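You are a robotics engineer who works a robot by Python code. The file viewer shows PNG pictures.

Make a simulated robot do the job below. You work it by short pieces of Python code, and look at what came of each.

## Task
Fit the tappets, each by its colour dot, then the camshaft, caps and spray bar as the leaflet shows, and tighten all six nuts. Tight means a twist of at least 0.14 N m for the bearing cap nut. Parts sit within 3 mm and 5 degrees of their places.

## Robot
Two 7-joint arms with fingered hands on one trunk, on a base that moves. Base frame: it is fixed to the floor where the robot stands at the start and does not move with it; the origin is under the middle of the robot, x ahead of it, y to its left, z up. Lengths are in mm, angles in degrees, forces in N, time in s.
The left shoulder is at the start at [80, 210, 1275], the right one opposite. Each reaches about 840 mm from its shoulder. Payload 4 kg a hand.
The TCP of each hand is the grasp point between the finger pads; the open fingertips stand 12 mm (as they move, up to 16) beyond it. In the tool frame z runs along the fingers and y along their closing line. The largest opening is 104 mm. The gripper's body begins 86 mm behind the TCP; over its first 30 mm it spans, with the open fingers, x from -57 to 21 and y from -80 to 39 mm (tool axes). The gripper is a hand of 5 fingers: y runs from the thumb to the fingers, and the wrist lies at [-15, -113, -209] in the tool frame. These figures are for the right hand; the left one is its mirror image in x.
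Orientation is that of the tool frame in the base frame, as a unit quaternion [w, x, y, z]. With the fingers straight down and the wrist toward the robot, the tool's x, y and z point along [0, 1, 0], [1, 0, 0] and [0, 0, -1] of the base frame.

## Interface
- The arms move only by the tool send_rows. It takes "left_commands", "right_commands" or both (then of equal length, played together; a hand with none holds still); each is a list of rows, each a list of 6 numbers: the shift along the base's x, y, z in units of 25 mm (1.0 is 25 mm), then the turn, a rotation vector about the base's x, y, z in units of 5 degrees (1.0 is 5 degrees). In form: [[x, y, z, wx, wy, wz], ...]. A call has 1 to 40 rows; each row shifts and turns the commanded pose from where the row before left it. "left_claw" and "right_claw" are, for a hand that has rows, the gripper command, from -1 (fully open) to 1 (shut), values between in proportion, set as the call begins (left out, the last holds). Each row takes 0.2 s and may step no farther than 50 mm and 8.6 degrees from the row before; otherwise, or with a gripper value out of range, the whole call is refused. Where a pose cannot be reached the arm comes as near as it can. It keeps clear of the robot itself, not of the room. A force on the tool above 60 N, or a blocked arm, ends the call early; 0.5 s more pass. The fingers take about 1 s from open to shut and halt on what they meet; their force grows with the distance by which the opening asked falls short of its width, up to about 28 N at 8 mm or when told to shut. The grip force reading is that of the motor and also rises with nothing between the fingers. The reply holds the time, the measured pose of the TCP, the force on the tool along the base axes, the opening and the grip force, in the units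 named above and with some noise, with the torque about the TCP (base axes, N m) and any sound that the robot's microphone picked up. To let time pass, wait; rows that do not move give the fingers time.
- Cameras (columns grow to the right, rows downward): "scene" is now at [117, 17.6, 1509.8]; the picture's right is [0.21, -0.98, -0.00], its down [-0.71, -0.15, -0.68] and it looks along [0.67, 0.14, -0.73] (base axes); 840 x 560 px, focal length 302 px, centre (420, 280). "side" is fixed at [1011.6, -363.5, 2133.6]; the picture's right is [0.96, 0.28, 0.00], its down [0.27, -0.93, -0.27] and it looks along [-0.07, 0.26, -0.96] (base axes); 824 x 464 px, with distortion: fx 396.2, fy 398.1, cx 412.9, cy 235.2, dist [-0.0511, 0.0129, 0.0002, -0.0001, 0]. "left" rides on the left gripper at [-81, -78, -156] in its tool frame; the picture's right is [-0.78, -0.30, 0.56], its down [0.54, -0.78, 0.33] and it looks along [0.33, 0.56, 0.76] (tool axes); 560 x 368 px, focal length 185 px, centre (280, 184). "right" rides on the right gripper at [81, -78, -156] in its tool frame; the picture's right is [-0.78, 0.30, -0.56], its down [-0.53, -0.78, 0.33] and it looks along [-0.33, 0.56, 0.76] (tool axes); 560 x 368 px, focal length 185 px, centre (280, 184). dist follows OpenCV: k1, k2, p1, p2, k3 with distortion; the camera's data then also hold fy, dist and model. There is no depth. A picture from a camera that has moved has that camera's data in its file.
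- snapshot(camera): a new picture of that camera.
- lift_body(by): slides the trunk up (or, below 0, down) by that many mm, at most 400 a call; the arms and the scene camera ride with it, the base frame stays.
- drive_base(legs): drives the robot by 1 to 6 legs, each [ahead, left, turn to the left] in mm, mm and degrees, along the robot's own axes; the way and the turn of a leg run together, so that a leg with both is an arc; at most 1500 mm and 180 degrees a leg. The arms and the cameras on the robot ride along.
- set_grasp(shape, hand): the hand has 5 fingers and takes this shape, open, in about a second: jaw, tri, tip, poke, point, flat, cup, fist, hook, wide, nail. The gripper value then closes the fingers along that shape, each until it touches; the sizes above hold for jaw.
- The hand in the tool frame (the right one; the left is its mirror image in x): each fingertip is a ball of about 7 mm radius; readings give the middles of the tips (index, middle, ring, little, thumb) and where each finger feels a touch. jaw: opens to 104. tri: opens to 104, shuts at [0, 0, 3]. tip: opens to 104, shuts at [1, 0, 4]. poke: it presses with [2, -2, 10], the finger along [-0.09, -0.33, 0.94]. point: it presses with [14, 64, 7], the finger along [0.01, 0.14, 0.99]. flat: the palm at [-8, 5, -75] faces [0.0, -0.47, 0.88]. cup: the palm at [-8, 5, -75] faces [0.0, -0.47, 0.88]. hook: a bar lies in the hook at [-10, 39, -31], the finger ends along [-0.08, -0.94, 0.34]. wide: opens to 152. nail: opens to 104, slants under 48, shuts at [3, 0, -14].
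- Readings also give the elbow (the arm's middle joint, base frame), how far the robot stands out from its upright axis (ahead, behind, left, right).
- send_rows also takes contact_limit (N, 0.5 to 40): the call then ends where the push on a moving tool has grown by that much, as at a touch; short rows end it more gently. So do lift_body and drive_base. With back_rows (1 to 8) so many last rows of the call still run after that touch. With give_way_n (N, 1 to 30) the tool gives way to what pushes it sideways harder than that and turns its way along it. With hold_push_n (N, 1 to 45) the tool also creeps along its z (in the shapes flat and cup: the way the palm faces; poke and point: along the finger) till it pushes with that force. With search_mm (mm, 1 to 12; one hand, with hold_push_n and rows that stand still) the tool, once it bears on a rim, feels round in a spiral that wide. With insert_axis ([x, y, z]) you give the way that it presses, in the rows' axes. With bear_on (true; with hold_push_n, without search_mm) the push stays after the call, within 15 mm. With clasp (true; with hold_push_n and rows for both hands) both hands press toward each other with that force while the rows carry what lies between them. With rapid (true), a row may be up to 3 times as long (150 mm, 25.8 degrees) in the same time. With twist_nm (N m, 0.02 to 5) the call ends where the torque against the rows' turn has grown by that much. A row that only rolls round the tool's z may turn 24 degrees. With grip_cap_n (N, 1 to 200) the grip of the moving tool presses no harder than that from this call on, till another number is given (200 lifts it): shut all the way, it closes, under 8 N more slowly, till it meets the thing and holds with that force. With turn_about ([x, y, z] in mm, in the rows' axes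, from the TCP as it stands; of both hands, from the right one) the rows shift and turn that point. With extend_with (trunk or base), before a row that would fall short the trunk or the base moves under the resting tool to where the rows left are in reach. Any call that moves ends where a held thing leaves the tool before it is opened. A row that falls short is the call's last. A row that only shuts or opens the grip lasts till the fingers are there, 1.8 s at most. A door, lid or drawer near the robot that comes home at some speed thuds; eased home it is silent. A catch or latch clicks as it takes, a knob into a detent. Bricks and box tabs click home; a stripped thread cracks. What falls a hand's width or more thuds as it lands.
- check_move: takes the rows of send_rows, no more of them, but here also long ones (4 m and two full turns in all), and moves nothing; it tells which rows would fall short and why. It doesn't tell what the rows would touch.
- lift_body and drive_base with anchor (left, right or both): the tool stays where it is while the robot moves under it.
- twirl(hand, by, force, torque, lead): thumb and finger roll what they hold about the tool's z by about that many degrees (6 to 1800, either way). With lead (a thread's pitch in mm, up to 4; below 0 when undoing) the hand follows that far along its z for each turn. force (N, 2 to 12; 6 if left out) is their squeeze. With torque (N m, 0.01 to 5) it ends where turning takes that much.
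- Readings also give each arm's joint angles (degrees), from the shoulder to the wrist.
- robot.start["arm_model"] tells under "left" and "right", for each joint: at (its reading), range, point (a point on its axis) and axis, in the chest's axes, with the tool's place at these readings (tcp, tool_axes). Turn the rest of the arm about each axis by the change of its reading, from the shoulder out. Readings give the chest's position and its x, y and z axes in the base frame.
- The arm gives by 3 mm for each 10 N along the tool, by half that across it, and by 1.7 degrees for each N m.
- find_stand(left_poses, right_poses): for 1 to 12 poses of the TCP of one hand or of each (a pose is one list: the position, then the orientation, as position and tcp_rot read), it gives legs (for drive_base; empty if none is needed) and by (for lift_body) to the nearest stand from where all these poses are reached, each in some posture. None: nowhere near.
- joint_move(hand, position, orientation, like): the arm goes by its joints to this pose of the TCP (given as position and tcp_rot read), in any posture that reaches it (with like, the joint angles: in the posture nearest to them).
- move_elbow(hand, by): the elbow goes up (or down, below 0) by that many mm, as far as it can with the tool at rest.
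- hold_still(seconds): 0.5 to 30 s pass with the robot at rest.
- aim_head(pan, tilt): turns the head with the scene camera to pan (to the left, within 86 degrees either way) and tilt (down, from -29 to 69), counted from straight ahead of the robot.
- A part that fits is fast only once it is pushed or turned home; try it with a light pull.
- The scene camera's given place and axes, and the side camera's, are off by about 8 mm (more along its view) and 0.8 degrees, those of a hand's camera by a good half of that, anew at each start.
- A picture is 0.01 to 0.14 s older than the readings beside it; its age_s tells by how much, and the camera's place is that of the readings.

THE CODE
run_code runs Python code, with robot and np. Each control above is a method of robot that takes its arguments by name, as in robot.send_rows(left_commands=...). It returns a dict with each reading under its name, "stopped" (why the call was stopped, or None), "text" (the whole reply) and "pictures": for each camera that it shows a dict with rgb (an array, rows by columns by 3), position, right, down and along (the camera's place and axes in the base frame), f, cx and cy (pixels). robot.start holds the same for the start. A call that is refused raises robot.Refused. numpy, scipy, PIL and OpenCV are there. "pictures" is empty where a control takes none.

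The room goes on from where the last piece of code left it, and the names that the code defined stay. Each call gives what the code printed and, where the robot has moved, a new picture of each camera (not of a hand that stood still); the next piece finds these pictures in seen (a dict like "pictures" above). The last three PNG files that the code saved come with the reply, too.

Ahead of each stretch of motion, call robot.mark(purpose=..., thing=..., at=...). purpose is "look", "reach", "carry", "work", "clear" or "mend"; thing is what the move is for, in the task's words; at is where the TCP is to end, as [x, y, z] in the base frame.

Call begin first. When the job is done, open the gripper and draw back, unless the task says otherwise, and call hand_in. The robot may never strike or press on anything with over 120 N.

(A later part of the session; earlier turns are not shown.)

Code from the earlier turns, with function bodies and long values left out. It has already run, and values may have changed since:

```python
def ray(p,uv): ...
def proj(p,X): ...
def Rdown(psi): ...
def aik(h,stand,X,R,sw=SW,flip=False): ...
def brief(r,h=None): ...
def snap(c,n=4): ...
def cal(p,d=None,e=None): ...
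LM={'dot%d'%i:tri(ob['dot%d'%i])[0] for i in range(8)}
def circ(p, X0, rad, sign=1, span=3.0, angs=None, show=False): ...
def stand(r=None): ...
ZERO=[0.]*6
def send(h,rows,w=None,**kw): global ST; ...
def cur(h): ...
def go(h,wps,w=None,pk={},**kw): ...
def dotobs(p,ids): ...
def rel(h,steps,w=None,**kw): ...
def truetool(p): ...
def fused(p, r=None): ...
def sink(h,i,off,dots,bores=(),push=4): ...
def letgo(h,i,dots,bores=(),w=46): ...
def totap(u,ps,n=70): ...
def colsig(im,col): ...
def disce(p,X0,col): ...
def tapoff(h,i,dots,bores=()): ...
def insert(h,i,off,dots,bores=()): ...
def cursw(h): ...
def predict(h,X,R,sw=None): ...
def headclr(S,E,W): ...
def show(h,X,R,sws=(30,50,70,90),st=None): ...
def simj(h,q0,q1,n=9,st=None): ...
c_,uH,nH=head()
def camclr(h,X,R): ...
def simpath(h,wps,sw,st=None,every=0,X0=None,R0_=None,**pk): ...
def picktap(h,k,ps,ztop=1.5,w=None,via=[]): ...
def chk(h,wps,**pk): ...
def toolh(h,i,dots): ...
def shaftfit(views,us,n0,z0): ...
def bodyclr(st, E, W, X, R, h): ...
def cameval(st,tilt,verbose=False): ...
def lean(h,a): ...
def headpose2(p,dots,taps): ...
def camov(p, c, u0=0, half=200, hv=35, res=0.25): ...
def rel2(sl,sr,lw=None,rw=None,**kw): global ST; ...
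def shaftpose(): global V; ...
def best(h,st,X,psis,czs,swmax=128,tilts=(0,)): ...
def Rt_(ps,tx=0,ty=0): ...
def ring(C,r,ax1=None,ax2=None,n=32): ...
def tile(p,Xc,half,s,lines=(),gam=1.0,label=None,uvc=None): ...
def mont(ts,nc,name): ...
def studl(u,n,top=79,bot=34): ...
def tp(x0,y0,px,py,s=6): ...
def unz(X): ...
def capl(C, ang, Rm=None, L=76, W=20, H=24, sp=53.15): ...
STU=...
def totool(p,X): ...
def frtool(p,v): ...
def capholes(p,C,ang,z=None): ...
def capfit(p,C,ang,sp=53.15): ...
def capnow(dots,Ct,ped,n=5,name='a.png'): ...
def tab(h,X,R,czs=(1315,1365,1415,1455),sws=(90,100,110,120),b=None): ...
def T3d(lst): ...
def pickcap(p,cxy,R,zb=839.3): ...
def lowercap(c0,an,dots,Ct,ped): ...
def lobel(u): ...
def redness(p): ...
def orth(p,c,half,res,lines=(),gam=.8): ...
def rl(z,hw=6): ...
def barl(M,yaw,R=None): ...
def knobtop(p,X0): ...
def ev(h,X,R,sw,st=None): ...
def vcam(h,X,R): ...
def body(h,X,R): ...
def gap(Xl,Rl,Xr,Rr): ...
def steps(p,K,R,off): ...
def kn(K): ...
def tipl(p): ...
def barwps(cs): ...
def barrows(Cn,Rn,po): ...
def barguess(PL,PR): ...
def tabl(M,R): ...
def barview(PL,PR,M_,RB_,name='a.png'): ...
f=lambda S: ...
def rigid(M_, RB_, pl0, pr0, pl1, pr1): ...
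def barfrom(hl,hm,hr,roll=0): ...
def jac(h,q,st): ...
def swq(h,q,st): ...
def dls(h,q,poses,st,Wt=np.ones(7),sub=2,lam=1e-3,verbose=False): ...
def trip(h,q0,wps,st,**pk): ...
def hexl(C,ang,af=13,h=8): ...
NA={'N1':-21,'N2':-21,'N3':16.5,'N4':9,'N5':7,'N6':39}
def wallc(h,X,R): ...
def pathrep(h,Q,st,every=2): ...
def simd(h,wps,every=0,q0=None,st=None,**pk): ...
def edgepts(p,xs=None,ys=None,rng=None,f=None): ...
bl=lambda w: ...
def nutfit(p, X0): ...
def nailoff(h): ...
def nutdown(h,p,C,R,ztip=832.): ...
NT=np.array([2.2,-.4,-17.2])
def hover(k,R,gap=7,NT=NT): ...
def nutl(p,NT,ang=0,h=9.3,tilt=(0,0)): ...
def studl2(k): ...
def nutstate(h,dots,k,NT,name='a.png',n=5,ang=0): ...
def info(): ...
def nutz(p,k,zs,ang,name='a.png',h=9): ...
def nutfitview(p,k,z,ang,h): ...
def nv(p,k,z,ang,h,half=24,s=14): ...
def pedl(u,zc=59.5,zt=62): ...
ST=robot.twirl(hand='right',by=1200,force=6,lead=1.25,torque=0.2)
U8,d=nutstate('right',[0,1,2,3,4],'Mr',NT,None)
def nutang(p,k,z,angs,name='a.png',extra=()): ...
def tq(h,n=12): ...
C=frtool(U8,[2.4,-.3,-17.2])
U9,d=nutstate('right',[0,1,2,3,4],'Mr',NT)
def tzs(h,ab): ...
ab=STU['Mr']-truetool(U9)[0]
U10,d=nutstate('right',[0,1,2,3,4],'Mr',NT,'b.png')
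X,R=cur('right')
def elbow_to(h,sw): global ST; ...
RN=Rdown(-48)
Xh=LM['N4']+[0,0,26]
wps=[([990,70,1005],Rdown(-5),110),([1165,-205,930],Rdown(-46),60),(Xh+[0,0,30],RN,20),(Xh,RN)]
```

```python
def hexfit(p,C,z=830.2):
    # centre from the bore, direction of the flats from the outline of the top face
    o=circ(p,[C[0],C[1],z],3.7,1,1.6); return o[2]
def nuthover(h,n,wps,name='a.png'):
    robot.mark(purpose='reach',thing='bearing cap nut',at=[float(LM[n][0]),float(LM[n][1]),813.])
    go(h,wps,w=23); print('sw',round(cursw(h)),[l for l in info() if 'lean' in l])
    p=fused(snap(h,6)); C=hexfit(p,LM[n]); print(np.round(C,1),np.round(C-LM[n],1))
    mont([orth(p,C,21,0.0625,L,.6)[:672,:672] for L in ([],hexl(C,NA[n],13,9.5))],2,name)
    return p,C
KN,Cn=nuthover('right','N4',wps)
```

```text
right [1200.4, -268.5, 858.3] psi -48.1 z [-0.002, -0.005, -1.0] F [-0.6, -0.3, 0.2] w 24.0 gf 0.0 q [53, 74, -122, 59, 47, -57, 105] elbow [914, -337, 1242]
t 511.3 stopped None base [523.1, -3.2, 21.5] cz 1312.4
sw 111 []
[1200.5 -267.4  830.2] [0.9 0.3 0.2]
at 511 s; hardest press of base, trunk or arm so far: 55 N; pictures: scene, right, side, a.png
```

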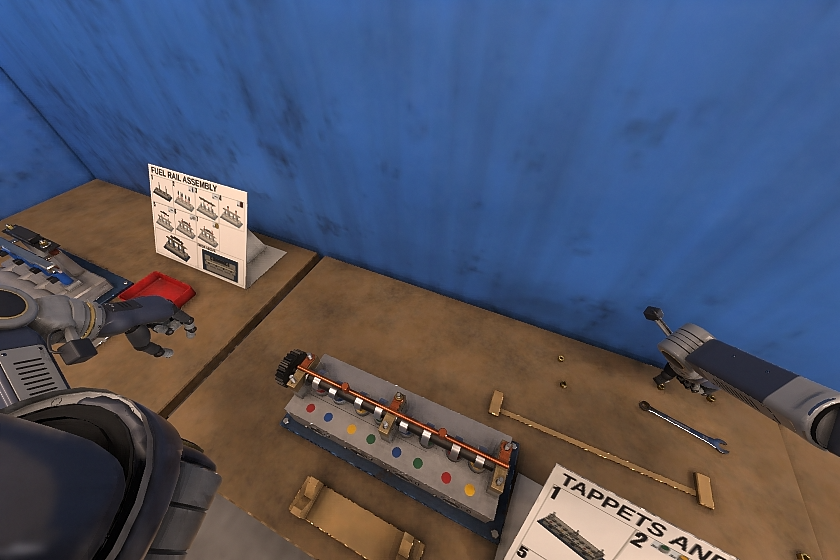

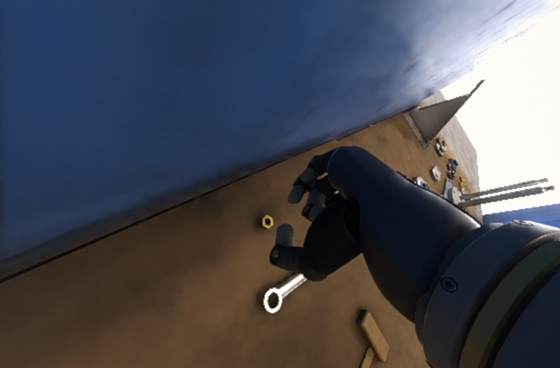

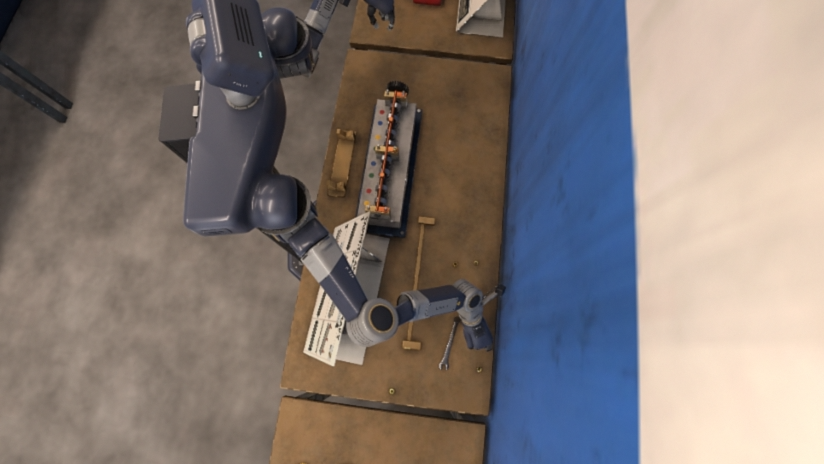

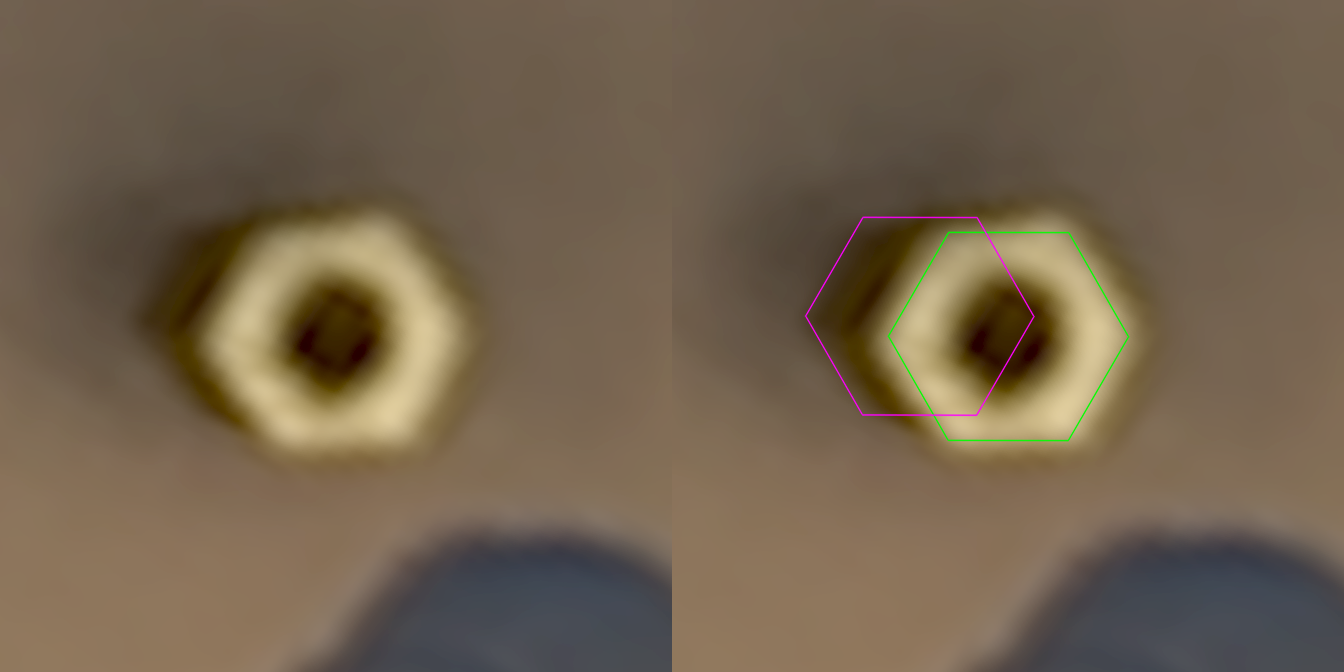

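```python
def nutpick(h,p,C,R,dest):
    nutdown(h,p,C,R,831.)
    G=fused(snap(h,4)); v=totool(G,C); print('nut in tool',np.round(v,1))
    e=v[:2]-nailoff(h)[:2]; d=R@np.array([e[0],e[1],0]) if np.hypot(*e)<4 else np.zeros(3)
    if np.hypot(*e)>=4: print('off centre'); return G
    rel(h,[[d[0]*.7,d[1]*.7,0],[0,0,0]],w=0,grip_cap_n=5,hold_push_n=3); brief(ST,h)
    if 7<ST[h+'_grip_width']<17 and ST[h+'_gripper_force']>3:
        robot.mark(purpose='carry',thing='bearing cap nut',at=[float(x) for x in STU[dest]])
        rel(h,[[0,0,5],[0,0,8],[0,0,8]]); brief(ST,h); print([ST[h+'_fingertips'][i] for i in (0,4)],ST.get(h+'_touch'))
    G2=fused(snap(h,5)); m=1 if h=='right' else -1
    mont([tile(q,frtool(q,[2*m,0,-13]),28,12,L,.5) for q,L in ((G,[]),(G2,nutl(G2,NT*[m,1,1])))],2,'a.png'); return G2
RN=Rdown(-47.5); G=nutpick('right',KN,Cn,RN,'Mf')
X,R=cur('right'); RP=Rdown(60); Xh=hover('Mf',RP,6)
wps=[(X+[-16,10,60],R,50),([985,65,1008],Rdown(-8),110),(Xh+[0,0,34]+30*nH,Rdown(52),30),(Xh+[0,0,14],RP,10),(Xh,RP)]
m,Q=simd('right',wps,4)
```

```text
[ -1.1  -1.2 -42.5] [ 0.23 -0.29  0.56]
right [1197.1, -266.9, 813.7] psi -47.5 z [0.007, -0.002, -1.0] F [0.4, 0.6, -0.1] w 24.0 gf 0.0 q [50, 68, -123, 52, 44, -52, 107] elbow [911, -323, 1210]
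t 512.7 stopped None base [523.1, -3.2, 21.5] cz 1314.0
right [1197.8, -268.1, 812.9] psi -47.7 z [0.01, -0.003, -1.0] F [0.6, -0.5, 4.3] w 22.9 gf 0.1 q [50, 68, -123, 51, 44, -52, 107] elbow [912, -323, 1206]
t 514.4 stopped None base [523.1, -3.2, 21.5] cz 1314.1
[[3.1, 18.8, -14.1], [3.7, -18.7, -15.0]] [[6.7, 13.5, -6.5], None, None, None, [3.0, -19.3, -6.6]]
nut in tool [  2.3   0.6 -17.9]
right [1198.7, -268.3, 813.3] psi -47.5 z [0.004, 0.006, -1.0] F [-0.2, 0.0, 1.9] w 10.2 gf 4.7 q [50, 68, -123, 51, 44, -51, 106] elbow [912, -325, 1210]
t 515.3 stopped None base [523.1, -3.2, 21.5] cz 1314.1
right [1199.4, -268.1, 832.9] psi -47.5 z [0.002, 0.005, -1.0] F [-0.5, -0.3, -1.0] w 8.7 gf 4.8 q [52, 70, -122, 55, 44, -54, 106] elbow [911, -331, 1222]
t 516.6 stopped None base [523.1, -3.2, 21.5] cz 1314.4
[[3.3, 10.5, -14.3], [3.5, -12.8, -15.8]] [[3.2, 6.5, -13.4], None, None, None, [2.8, -6.4, -14.7]]
0 [1197 -263  844] tilt 0 sw 109 [  53   72 -122   57   45  -55  106] [101 247  25  55 289 379  18 473]
4 [1127 -166  926] tilt 0 sw 107 [  55   82 -120   89   42  -70  114] [140 174  27  70 219 282  81 352]
8 [1041  -26  976] tilt 0 sw 101 [  40   85 -115  106   43  -83  119] [113 115  32  83 166 213 135 224]
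12 [ 935   97 1010] tilt 0 sw 97 [  20   86 -109  113   44  -90  117] [115 106  25  90 181 173 210 150]
16 [ 824  169 1014] tilt 0 sw 97 [   4   86 -109  116   41  -84  107] [121 130  31  84 195 168 304  63]
20 [736 202 989] tilt 0 sw 97 [  -7   83 -113  115   35  -74   99] [113 154  32  74 181 178 389   5]
21 [736 202 982] tilt 0 sw 97 [  -7   82 -114  114   33  -74   99] [108 151  33  74 174 172 389   3]
rows 22 min arm,hand,margin,|q6|,head,cam,wall,stud [101 105  25  55 166 165  18   3]
at 517 s; hardest press of base, trunk or arm so far: 55 N; pictures: scene, right, side, a.png
```

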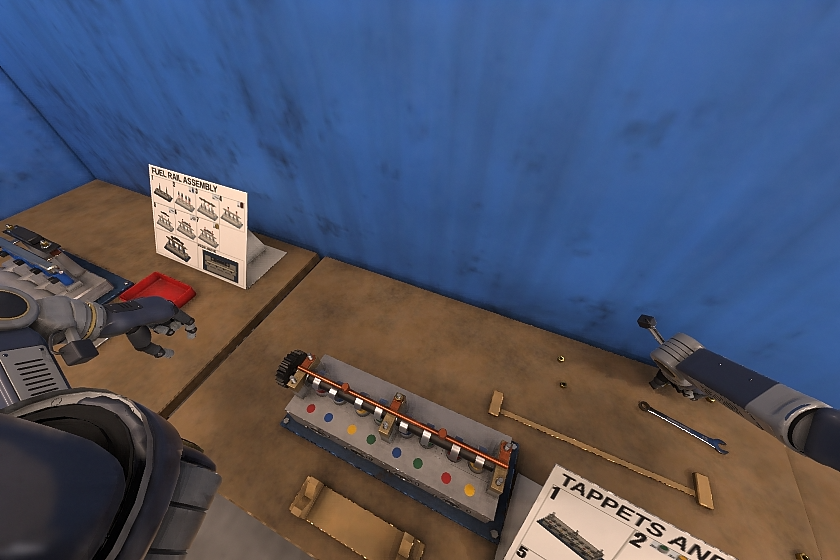

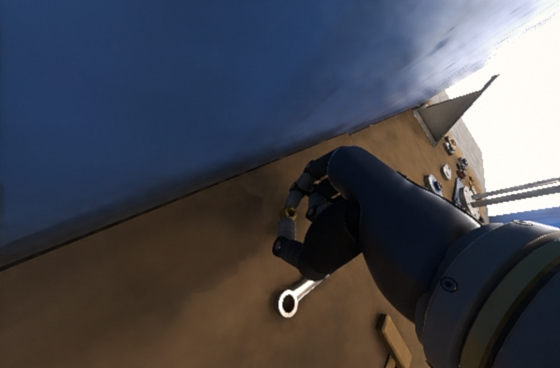

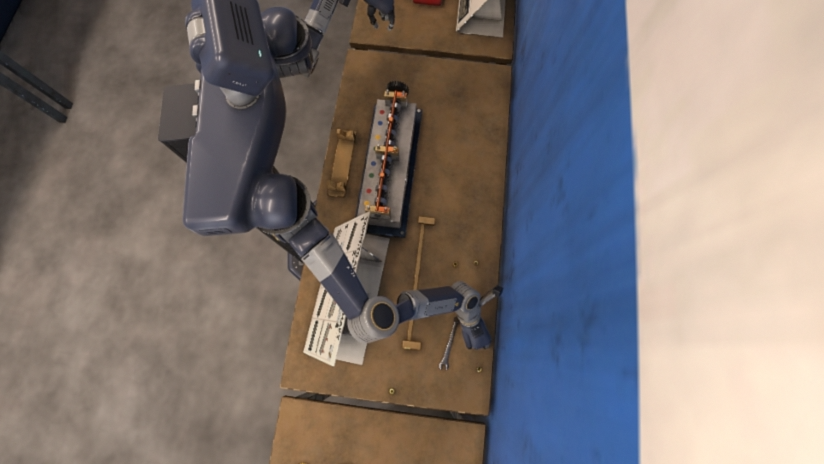

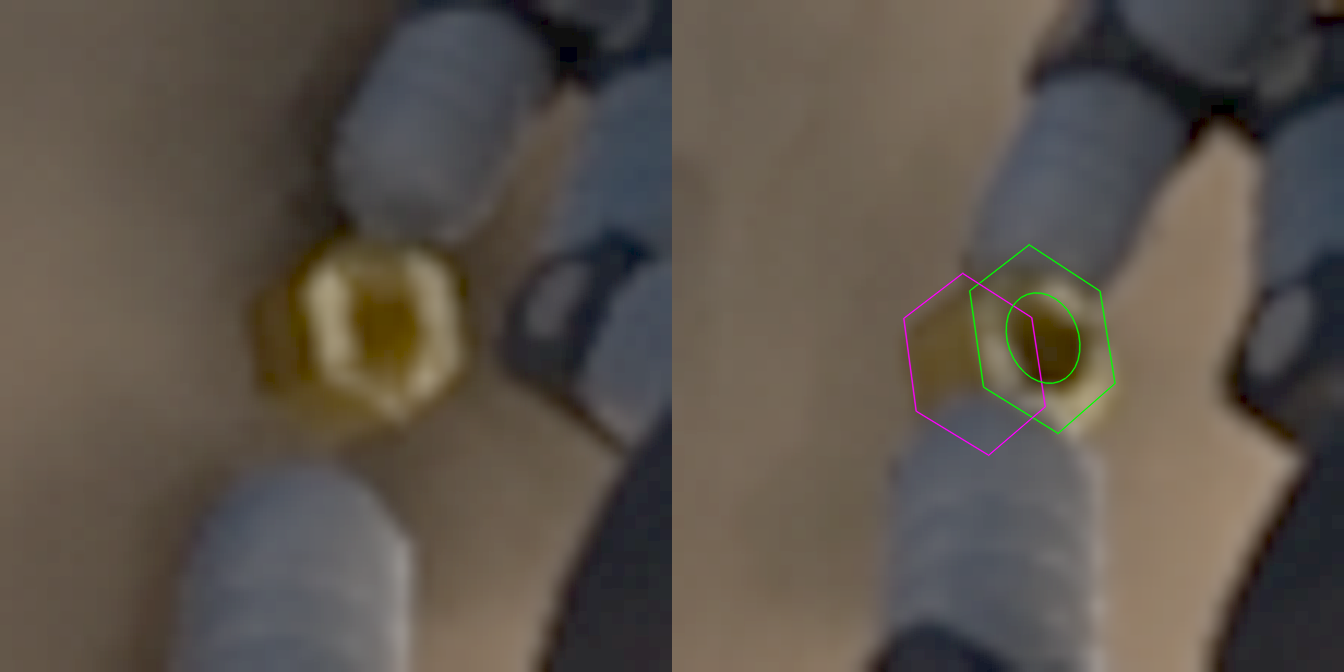

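```python
go('right',wps); print(cursw('right'),ST.get('right_touch'))
U1,d=nutstate('right',[0,1,2,3,4,5],'Mf',NT)
```

```text
right [733.1, 202.0, 980.4] psi 60.0 z [-0.001, 0.004, -1.0] F [0.1, -0.5, 0.2] w 8.6 gf 5.1 q [-8, 83, -114, 114, 34, -74, 100] elbow [944, -37, 1280]
t 521.8 stopped None base [523.1, -3.2, 21.5] cz 1311.9
97.33211906828356 [[2.7, 4.8, -11.7], None, None, None, [3.3, -7.4, -14.9]]
0.03 nut top over the stud top (u,n,z) [ 1.05 -1.26 13.89] tilt [-0.  0.]
at 522 s; hardest press of base, trunk or arm so far: 55 N; pictures: scene, right, side, a.png
```

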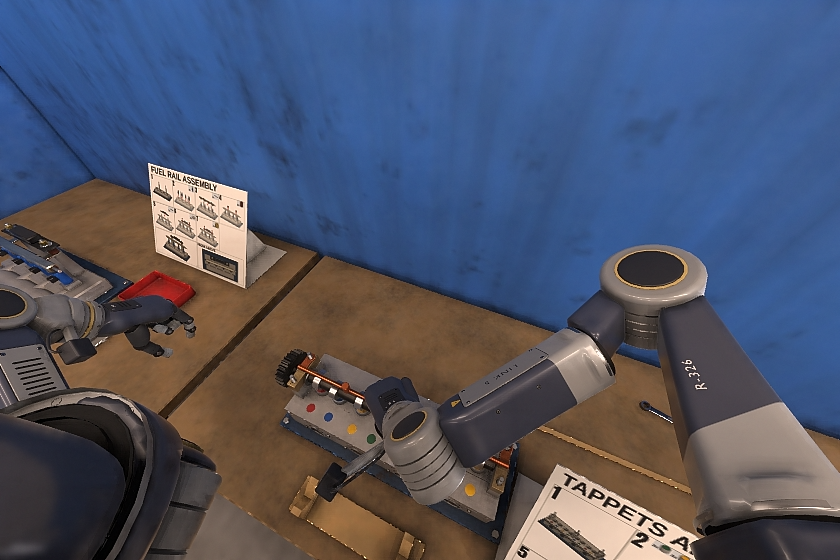

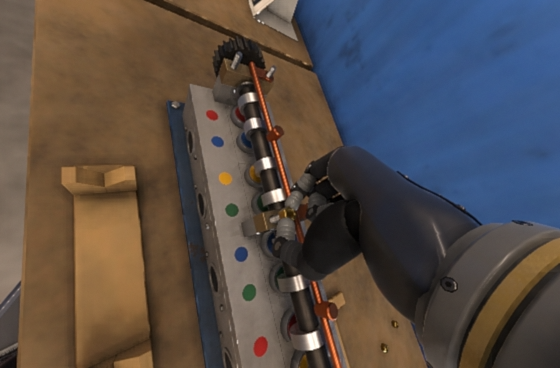

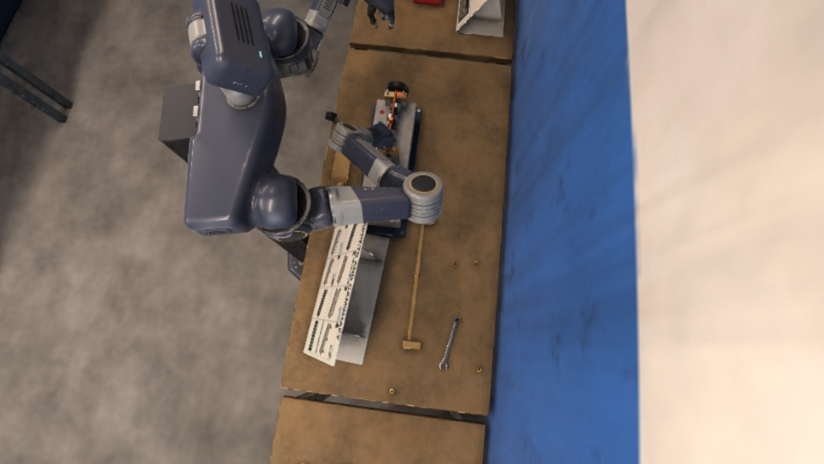

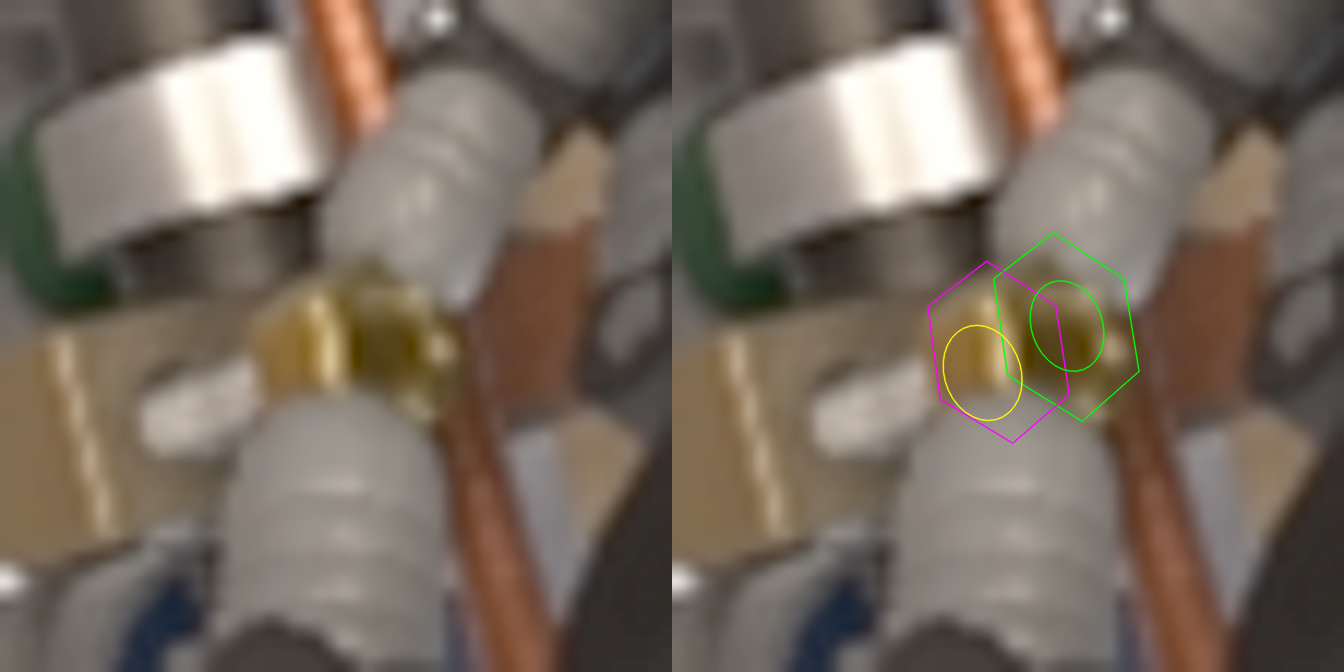

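```python
def ntfrom(p,px,py,NT,s=12,half=28):
    c=np.round(proj(cal(p),frtool(p,[NT[0],0,-10]))[0]).astype(int); uv=tp(c[0]-half,c[1]-half,px,py,s)
    o,v=ray(cal(p),uv); Xt,Rt=truetool(p); o=Rt.T@(o-Xt); v=Rt.T@v; return o+v*(NT[2]-o[2])/v[2]
def nutset(h,p,dots,k,NT_):
    d=STU[k]-frtool(p,NT_); g=-d[2]-9.3-1.8
    rel(h,[[d[0],d[1],-g*.5],[0,0,-g*.5]])
    p,d=nutstate(h,dots,k,NT_,None)
    if np.hypot(*d[:2])>1.6: return p,False
    rel(h,[[d[0],d[1],-.5]]+[[0,0,0]]*6,hold_push_n=2); brief(ST,h); print(ST.get(h+'_touch'))
    p,d=nutstate(h,dots,k,NT_); return p,np.hypot(*d[:2])<1.1 and -d[2]<10.3
NT2=ntfrom(U1,385,344,NT); print(NT2)
U2,ok=nutset('right',U1,[0,1,2,3,4,5],'Mf',NT2); print(ok)
if ok:
    robot.mark(purpose='work',thing='bearing cap nut',at=[float(v) for v in cur('right')[0]-[0,0,17]])
    ST=robot.twirl(hand='right',by=70,force=6,lead=1.25); brief(ST,'right'); print(info())
    U3,d=nutstate('right',[0,1,2,3,4,5],'Mf',NT,'b.png')
```

```text
[  2.55866299  -2.2997021  -17.2       ]
0.02 nut top over the stud top (u,n,z) [-1.37 -0.25 10.95] tilt [-0.   0.1]
right [736.5, 203.8, 973.8] psi 60.0 z [-0.001, 0.004, -1.0] F [0.2, -0.2, -0.8] w 8.6 gf 5.7 q [-8, 82, -115, 113, 32, -73, 100] elbow [942, -42, 1274]
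t 524.2 stopped None base [523.1, -3.2, 21.5] cz 1311.9
[[2.1, 5.0, -11.6], None, None, None, [2.6, -8.4, -14.7]]
0.02 nut top over the stud top (u,n,z) [-0.11 -0.46  5.78] tilt [-0.1  0.1]
True
right [737.3, 202.6, 972.2] psi 60.0 z [-0.001, 0.004, -1.0] F [-0.5, 0.3, -0.9] w 16.4 gf 0.1 q [-8, 82, -116, 113, 32, -73, 100] elbow [944, -44, 1278]
t 533.1 stopped it turns too hard, or the strokes slip, at about 0.01 N m base [523.1, -3.2, 21.5] cz 1311.9
['fingers rolled: 63.0', 'strokes: 4', 'stopped: it turns too hard, or the strokes slip, at about 0.01 N m']
0.04 nut top over the stud top (u,n,z) [0.76 1.26 4.78] tilt [-0.1  0. ]
at 533 s; hardest press of base, trunk or arm so far: 55 N; pictures: scene, right, side, a.png, b.png
```

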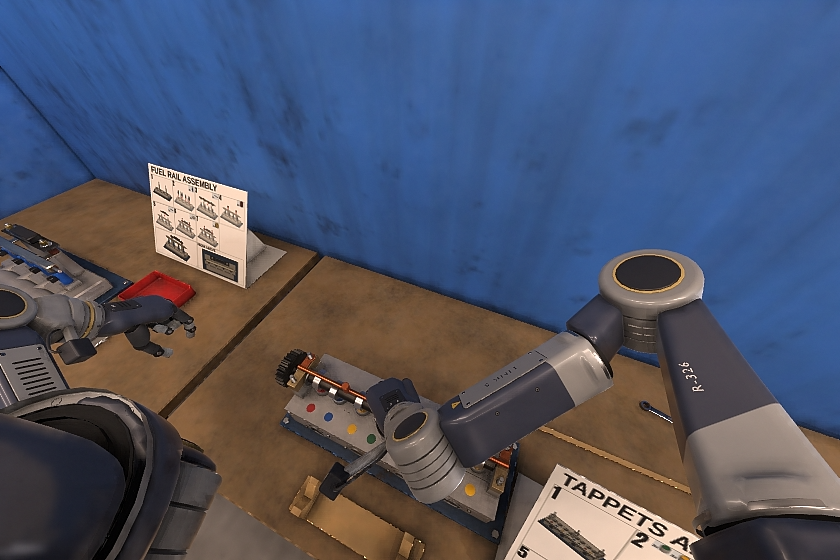

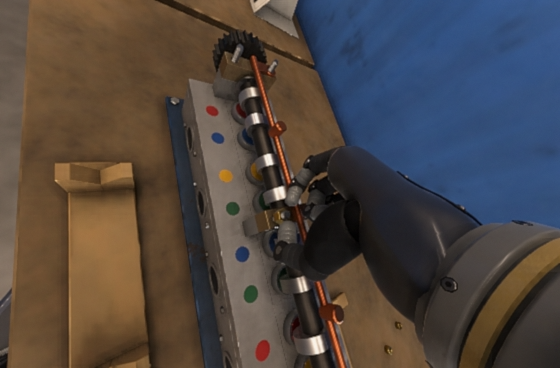

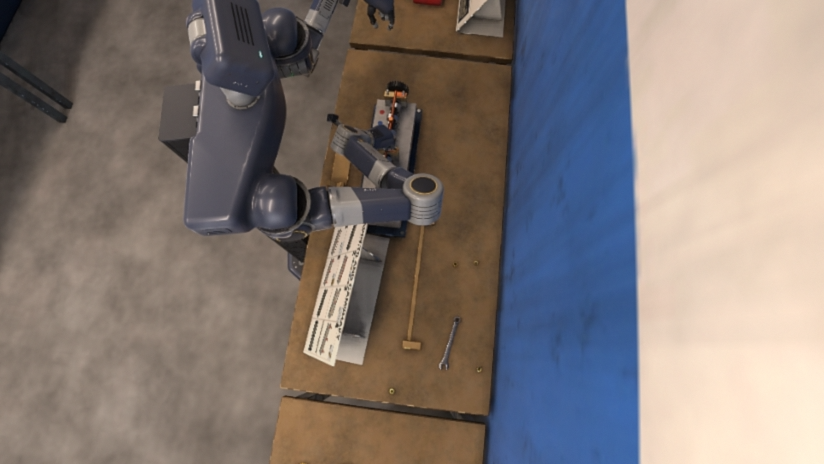

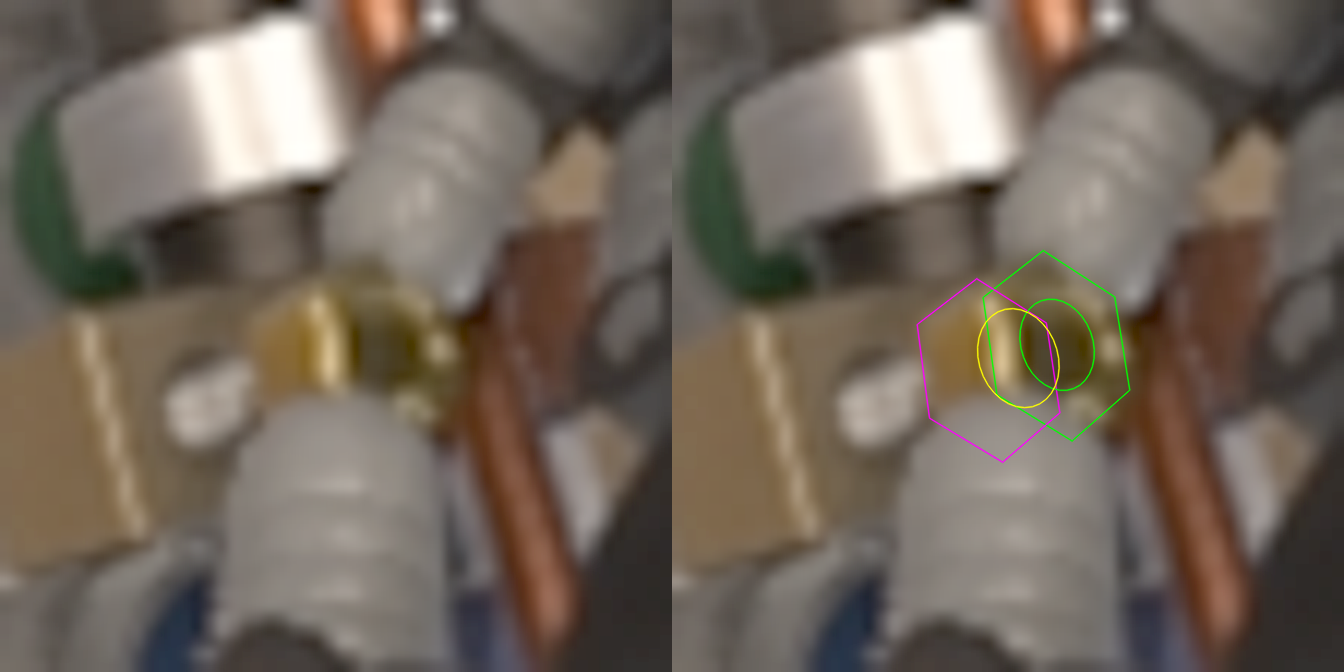

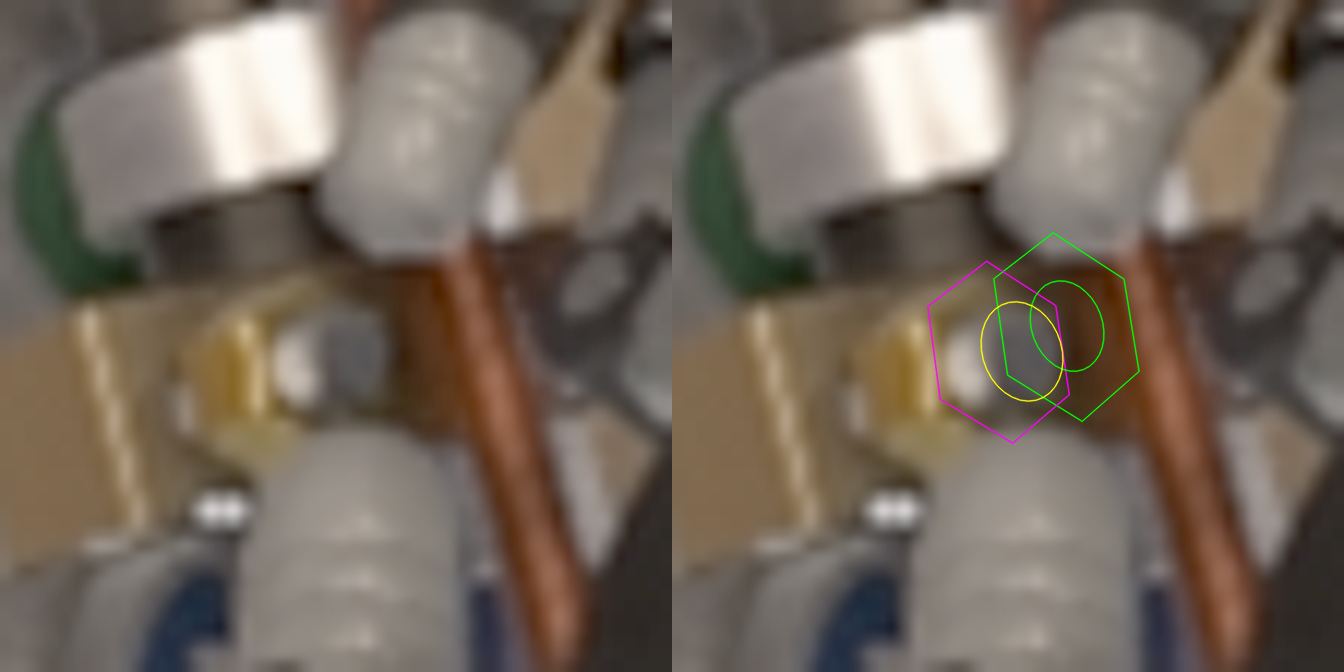

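```python
import inspect
info()
```

```text
at 533 s; hardest press of base, trunk or arm so far: 55 N; pictures: none, as the robot has not moved
```

```python
brief(ST)
p,d=nutstate('right',[0,1,2,3,4,5],'Mf',NT)
print(ST['right_fingertips'])
```

```text
left [620.7, 619.9, 1029.7] psi 4.6 z [-0.003, 0.003, -1.0] F [-0.6, -0.4, 0.1] w 28.3 gf 0.0 q [95, 42, -36, 87, 62, -102, -56] elbow [426, 382, 1077]
right [737.3, 202.6, 972.2] psi 60.0 z [-0.001, 0.004, -1.0] F [-0.5, 0.3, -0.9] w 16.4 gf 0.1 q [-8, 82, -116, 113, 32, -73, 100] elbow [944, -44, 1278]
t 533.1 stopped it turns too hard, or the strokes slip, at about 0.01 N m base [523.1, -3.2, 21.5] cz 1311.9
0.03 nut top over the stud top (u,n,z) [0.76 1.26 4.78] tilt [-0.1  0. ]
[[5.8, 14.2, -14.0], [-9.0, -3.3, -48.3], [-24.7, -6.3, -56.2], [-37.6, -6.5, -64.2], [-0.1, -16.6, -15.0]]
at 533 s; hardest press of base, trunk or arm so far: 55 N; pictures: a.png
```

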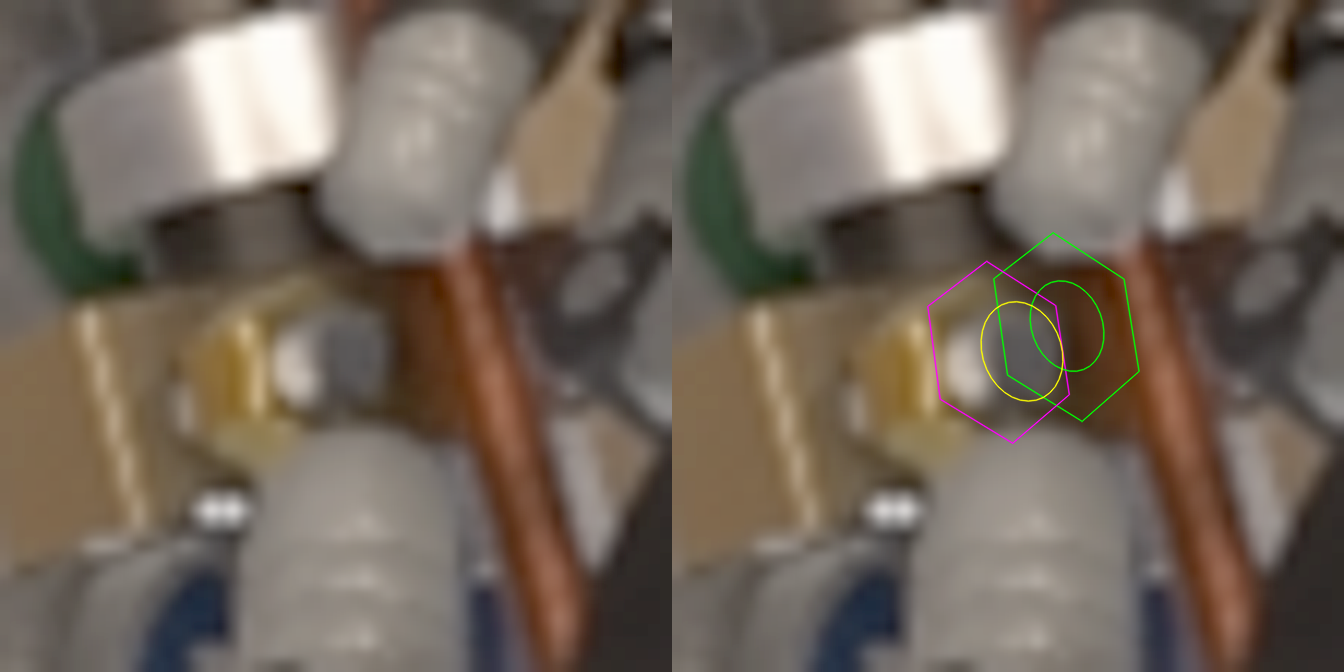

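```python
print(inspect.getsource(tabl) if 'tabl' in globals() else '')
mont([tile(p,STU['Mf']-[0,0,10],22,14,L,.6) for L in ([],hexl(STU['Mf']+[0,0,-3.5],60,13,9.5)+studl2('Mf'),hexl(STU['Mf']+[0,0,-5],60,13,9.5)+studl2('Mf'),hexl(STU['Mf']+[0,0,-3.5],0,13,9.5)+studl2('Mf'))],2,'a.png')
print(STU)
```

```text
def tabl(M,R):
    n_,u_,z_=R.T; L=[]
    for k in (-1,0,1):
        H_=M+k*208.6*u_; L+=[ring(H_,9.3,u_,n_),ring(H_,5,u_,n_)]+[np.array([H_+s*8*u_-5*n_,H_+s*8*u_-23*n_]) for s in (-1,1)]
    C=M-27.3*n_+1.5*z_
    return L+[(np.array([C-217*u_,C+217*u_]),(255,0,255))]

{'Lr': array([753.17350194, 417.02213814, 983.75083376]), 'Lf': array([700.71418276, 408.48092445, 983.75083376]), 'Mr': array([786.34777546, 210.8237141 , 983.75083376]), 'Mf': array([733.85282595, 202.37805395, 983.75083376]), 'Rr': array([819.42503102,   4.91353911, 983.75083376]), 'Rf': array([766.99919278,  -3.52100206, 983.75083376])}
at 533 s; hardest press of base, trunk or arm so far: 55 N; pictures: a.png
```

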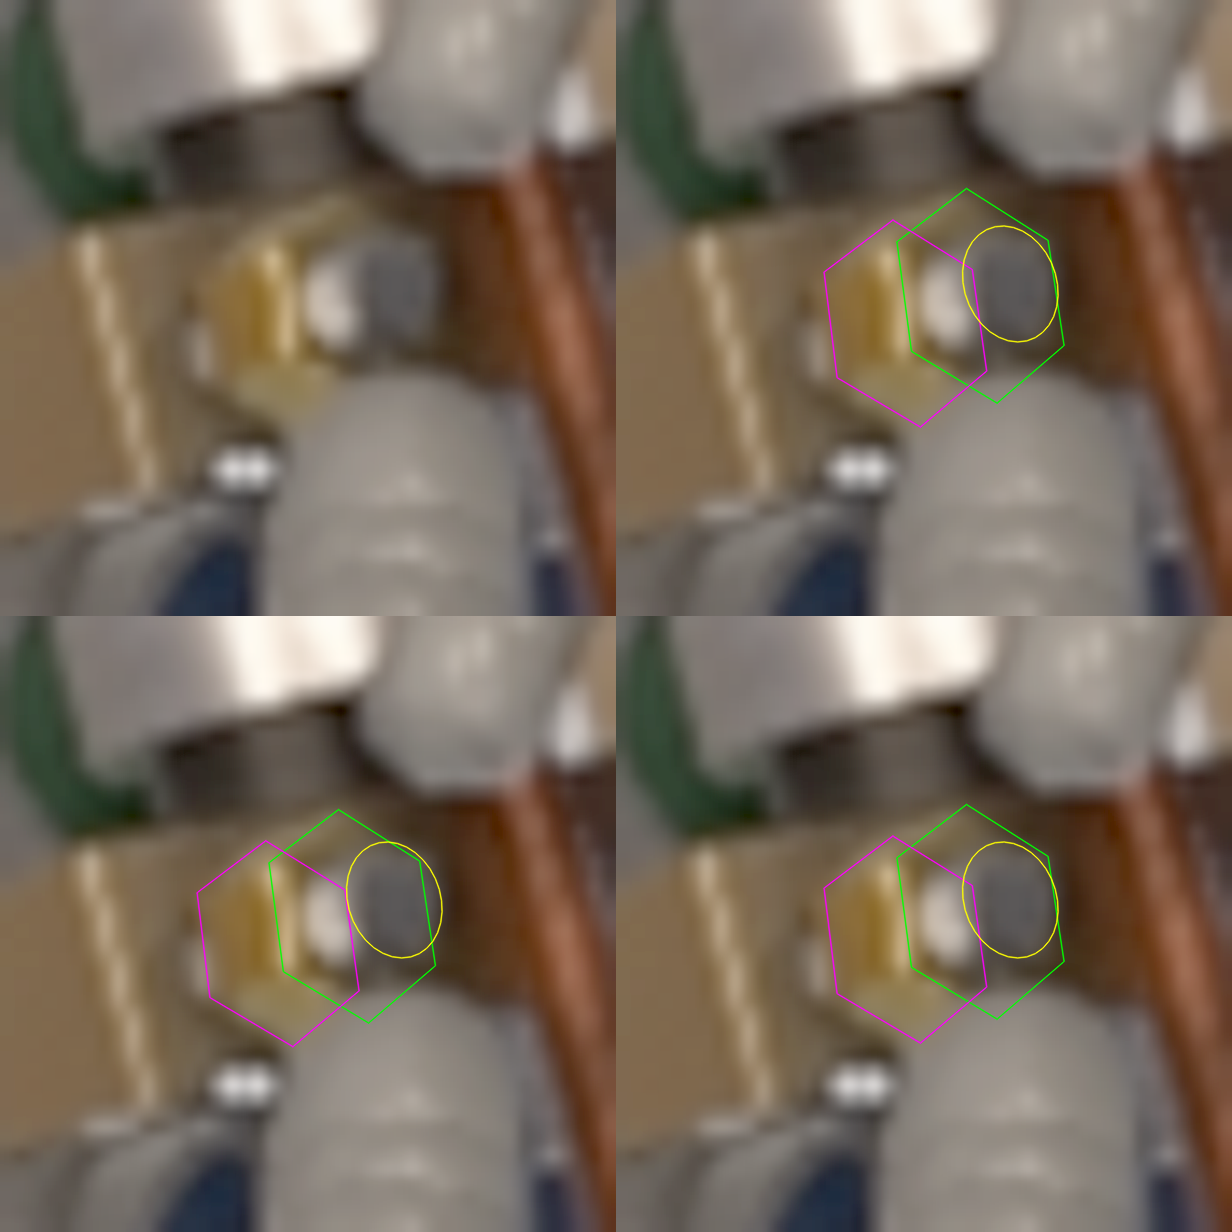

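```python
d=STU['Mf']+[0,0,-4.3]-frtool(p,NT); print(d)
X,R=cur('right')
robot.mark(purpose='work',thing='bearing cap nut',at=[float(x) for x in X+d+[0,0,-3.6]])
rel('right',[[d[0],d[1],d[2]*.55],[0,0,d[2]*.45]]); brief(ST,'right')
ST=robot.twirl(hand='right',by=1300,force=7,torque=0.05,lead=1.25); brief(ST,'right'); print(info()); print({k:v for k,v in ST.items() if 'roll' in k or 'twirl' in k}, ST['right_wrist_torque'])
p,d=nutstate('right',[0,1,2,3,4,5],'Mf',NT,None)
mont([tile(p,STU['Mf']-[0,0,10],22,14,L,.6) for L in ([],hexl(STU['Mf']+[0,0,-8],60,13,9.5)+studl2('Mf'))],2,'a.png')
```

```text
[-1.12435877 -0.94709388 -9.07530737]
right [734.7, 201.9, 963.0] psi 60.0 z [-0.001, 0.004, -1.0] F [-0.8, -0.1, -0.7] w 17.9 gf 0.1 q [-8, 80, -117, 113, 30, -73, 101] elbow [943, -42, 1266]
t 533.8 stopped None base [523.1, -3.2, 21.5] cz 1311.9
right [727.0, 204.4, 963.9] psi 80.4 z [-0.002, -0.004, -1.0] F [-0.5, 0.2, 0.3] w 31.1 gf 0.0 q [-1, 80, -117, 113, 31, -56, 79] elbow [955, -74, 1269]
t 628.8 stopped it turns too hard, or the strokes slip, at about 0.04 N m base [523.1, -3.2, 21.5] cz 1312.6
['fingers rolled: 1136.0', 'strokes: 26', 'stopped: it turns too hard, or the strokes slip, at about 0.04 N m']
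{'fingers rolled': 1136.0} [-0.02, 0.01, 0.01]
0.04 nut top over the stud top (u,n,z) [ 3.38 -8.63 -3.58] tilt [-0.1 -0.2]
at 629 s; hardest press of base, trunk or arm so far: 55 N; pictures: scene, right, side, a.png
```

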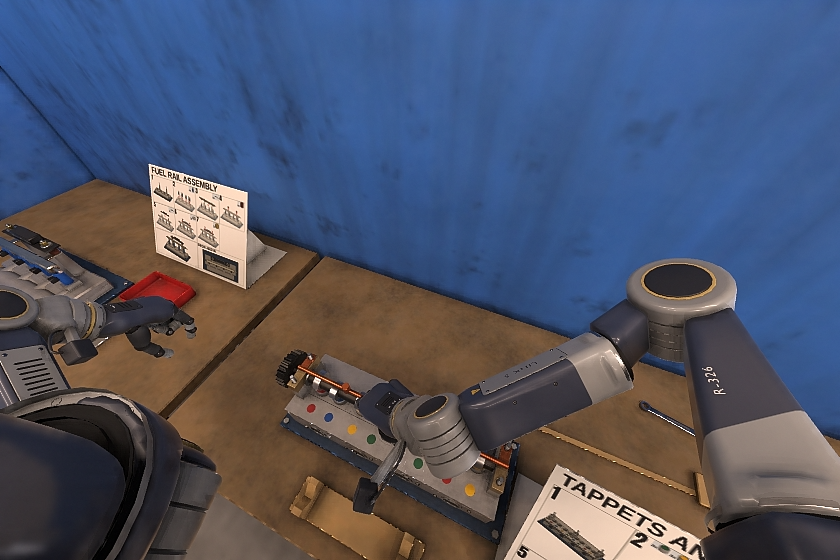

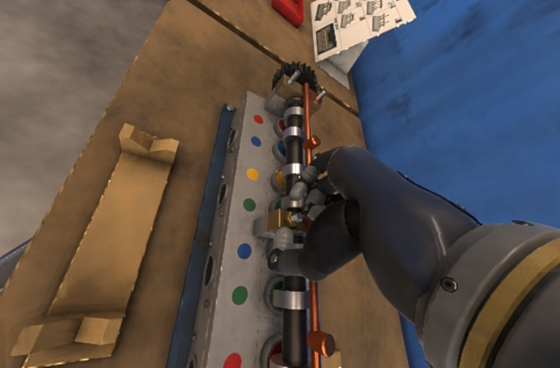

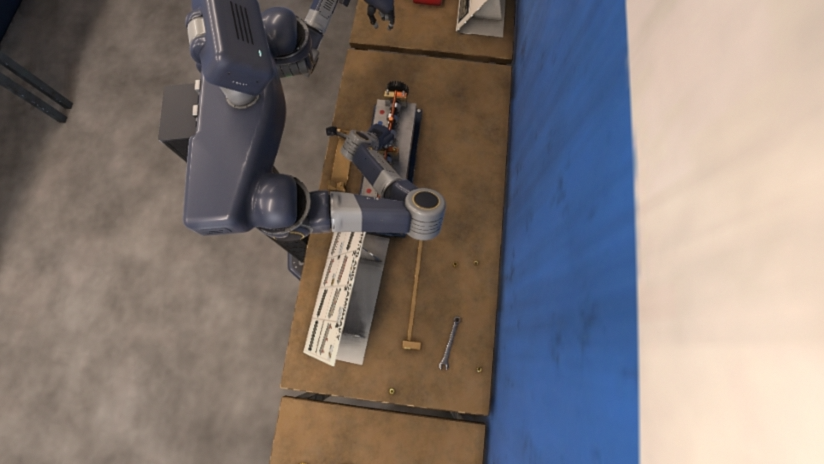

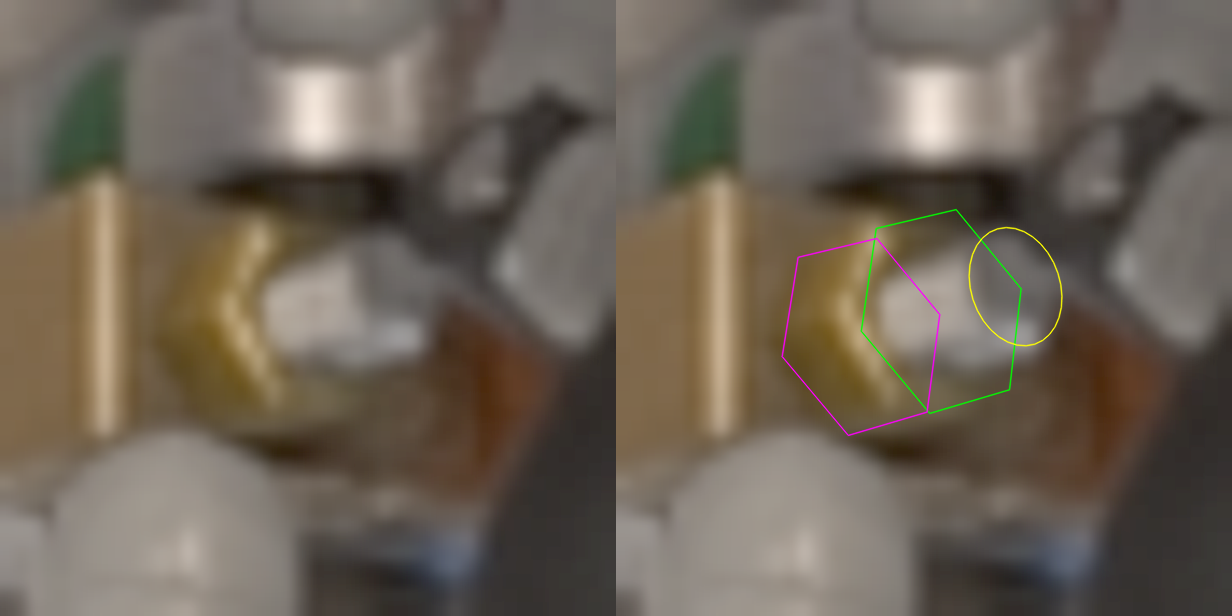

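```python
print(ST['text'])
print(np.round(totool(p,STU['Mf']),1))
mont([tile(p,STU['Mf']-[0,0,10],60,5,L,.6) for L in ([],hexl(STU['Mf']+[0,0,-10],50,13,9.5)+studl2('Mf'))],2,'a.png')
mont([tile(p,STU['Mf']-[0,0,10],22,14,L,.6) for L in (hexl(STU['Mf']+[0,0,-9.5],45,13,9.5)+studl2('Mf'),hexl(STU['Mf']+[0,0,-10.5],50,13,9)+studl2('Mf'))],2,'b.png')
```

```text
t: 628.8
left_position: [620.8, 619.9, 1029.7]
left_tcp_rot: [-0.002, 0.678, 0.735, 0.0]
left_force: [0.1, 0.2, 0.9]
left_wrist_torque: [0.0, 0.0, -0.03]
left_grip_width: 28.3
left_gripper_force: 0.0
left_shape: tip
left_fingertips: [[-0.2, 22.4, 3.3], [9.0, -3.5, -47.2], [25.0, -7.3, -55.3], [36.6, -8.5, -61.9], [-1.0, -22.9, 3.0]]
left_joint angles: [95.3, 41.5, -36.4, 86.6, 61.7, -101.7, -56.5]
left_elbow: [426.9, 385.5, 1075.4]
right_position: [727.0, 204.4, 963.9]
right_tcp_rot: [-0.001, 0.084, 0.996, -0.002]
right_force: [-0.5, 0.2, 0.3]
right_wrist_torque: [-0.02, 0.01, 0.01]
right_grip_width: 31.1
right_gripper_force: 0.0
right_shape: nail
right_fingertips: [[2.1, 22.8, -14.5], [-7.8, -3.8, -46.9], [-23.8, -6.9, -56.3], [-36.3, -8.2, -61.7], [2.7, -22.6, -15.5]]
right_joint angles: [-0.9, 80.1, -116.9, 112.7, 30.6, -56.4, 78.8]
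right_elbow: [954.6, -74.1, 1268.8]
trunk travel left (down, up): [-688.0, 152.0]
robot x, y, heading: [523.1, -3.2, 21.5]
stands out: [446.0, 270.0, 646.0, 295.0]
chest position: [522.7, -2.9, 1312.6]
chest axes: [[0.9317, 0.3633, -0.0009], [-0.3633, 0.9317, -0.0008], [0.0005, 0.0011, 1.0]]
head pan, tilt: [11.9, 46.7]
hardest press of base, trunk or arm so far: 55 N
fingers rolled: 1136.0
strokes: 26
stopped: it turns too hard, or the strokes slip, at about 0.04 N m
[ -7.1  -0.8 -20.8]
at 629 s; hardest press of base, trunk or arm so far: 55 N; pictures: a.png, b.png
```

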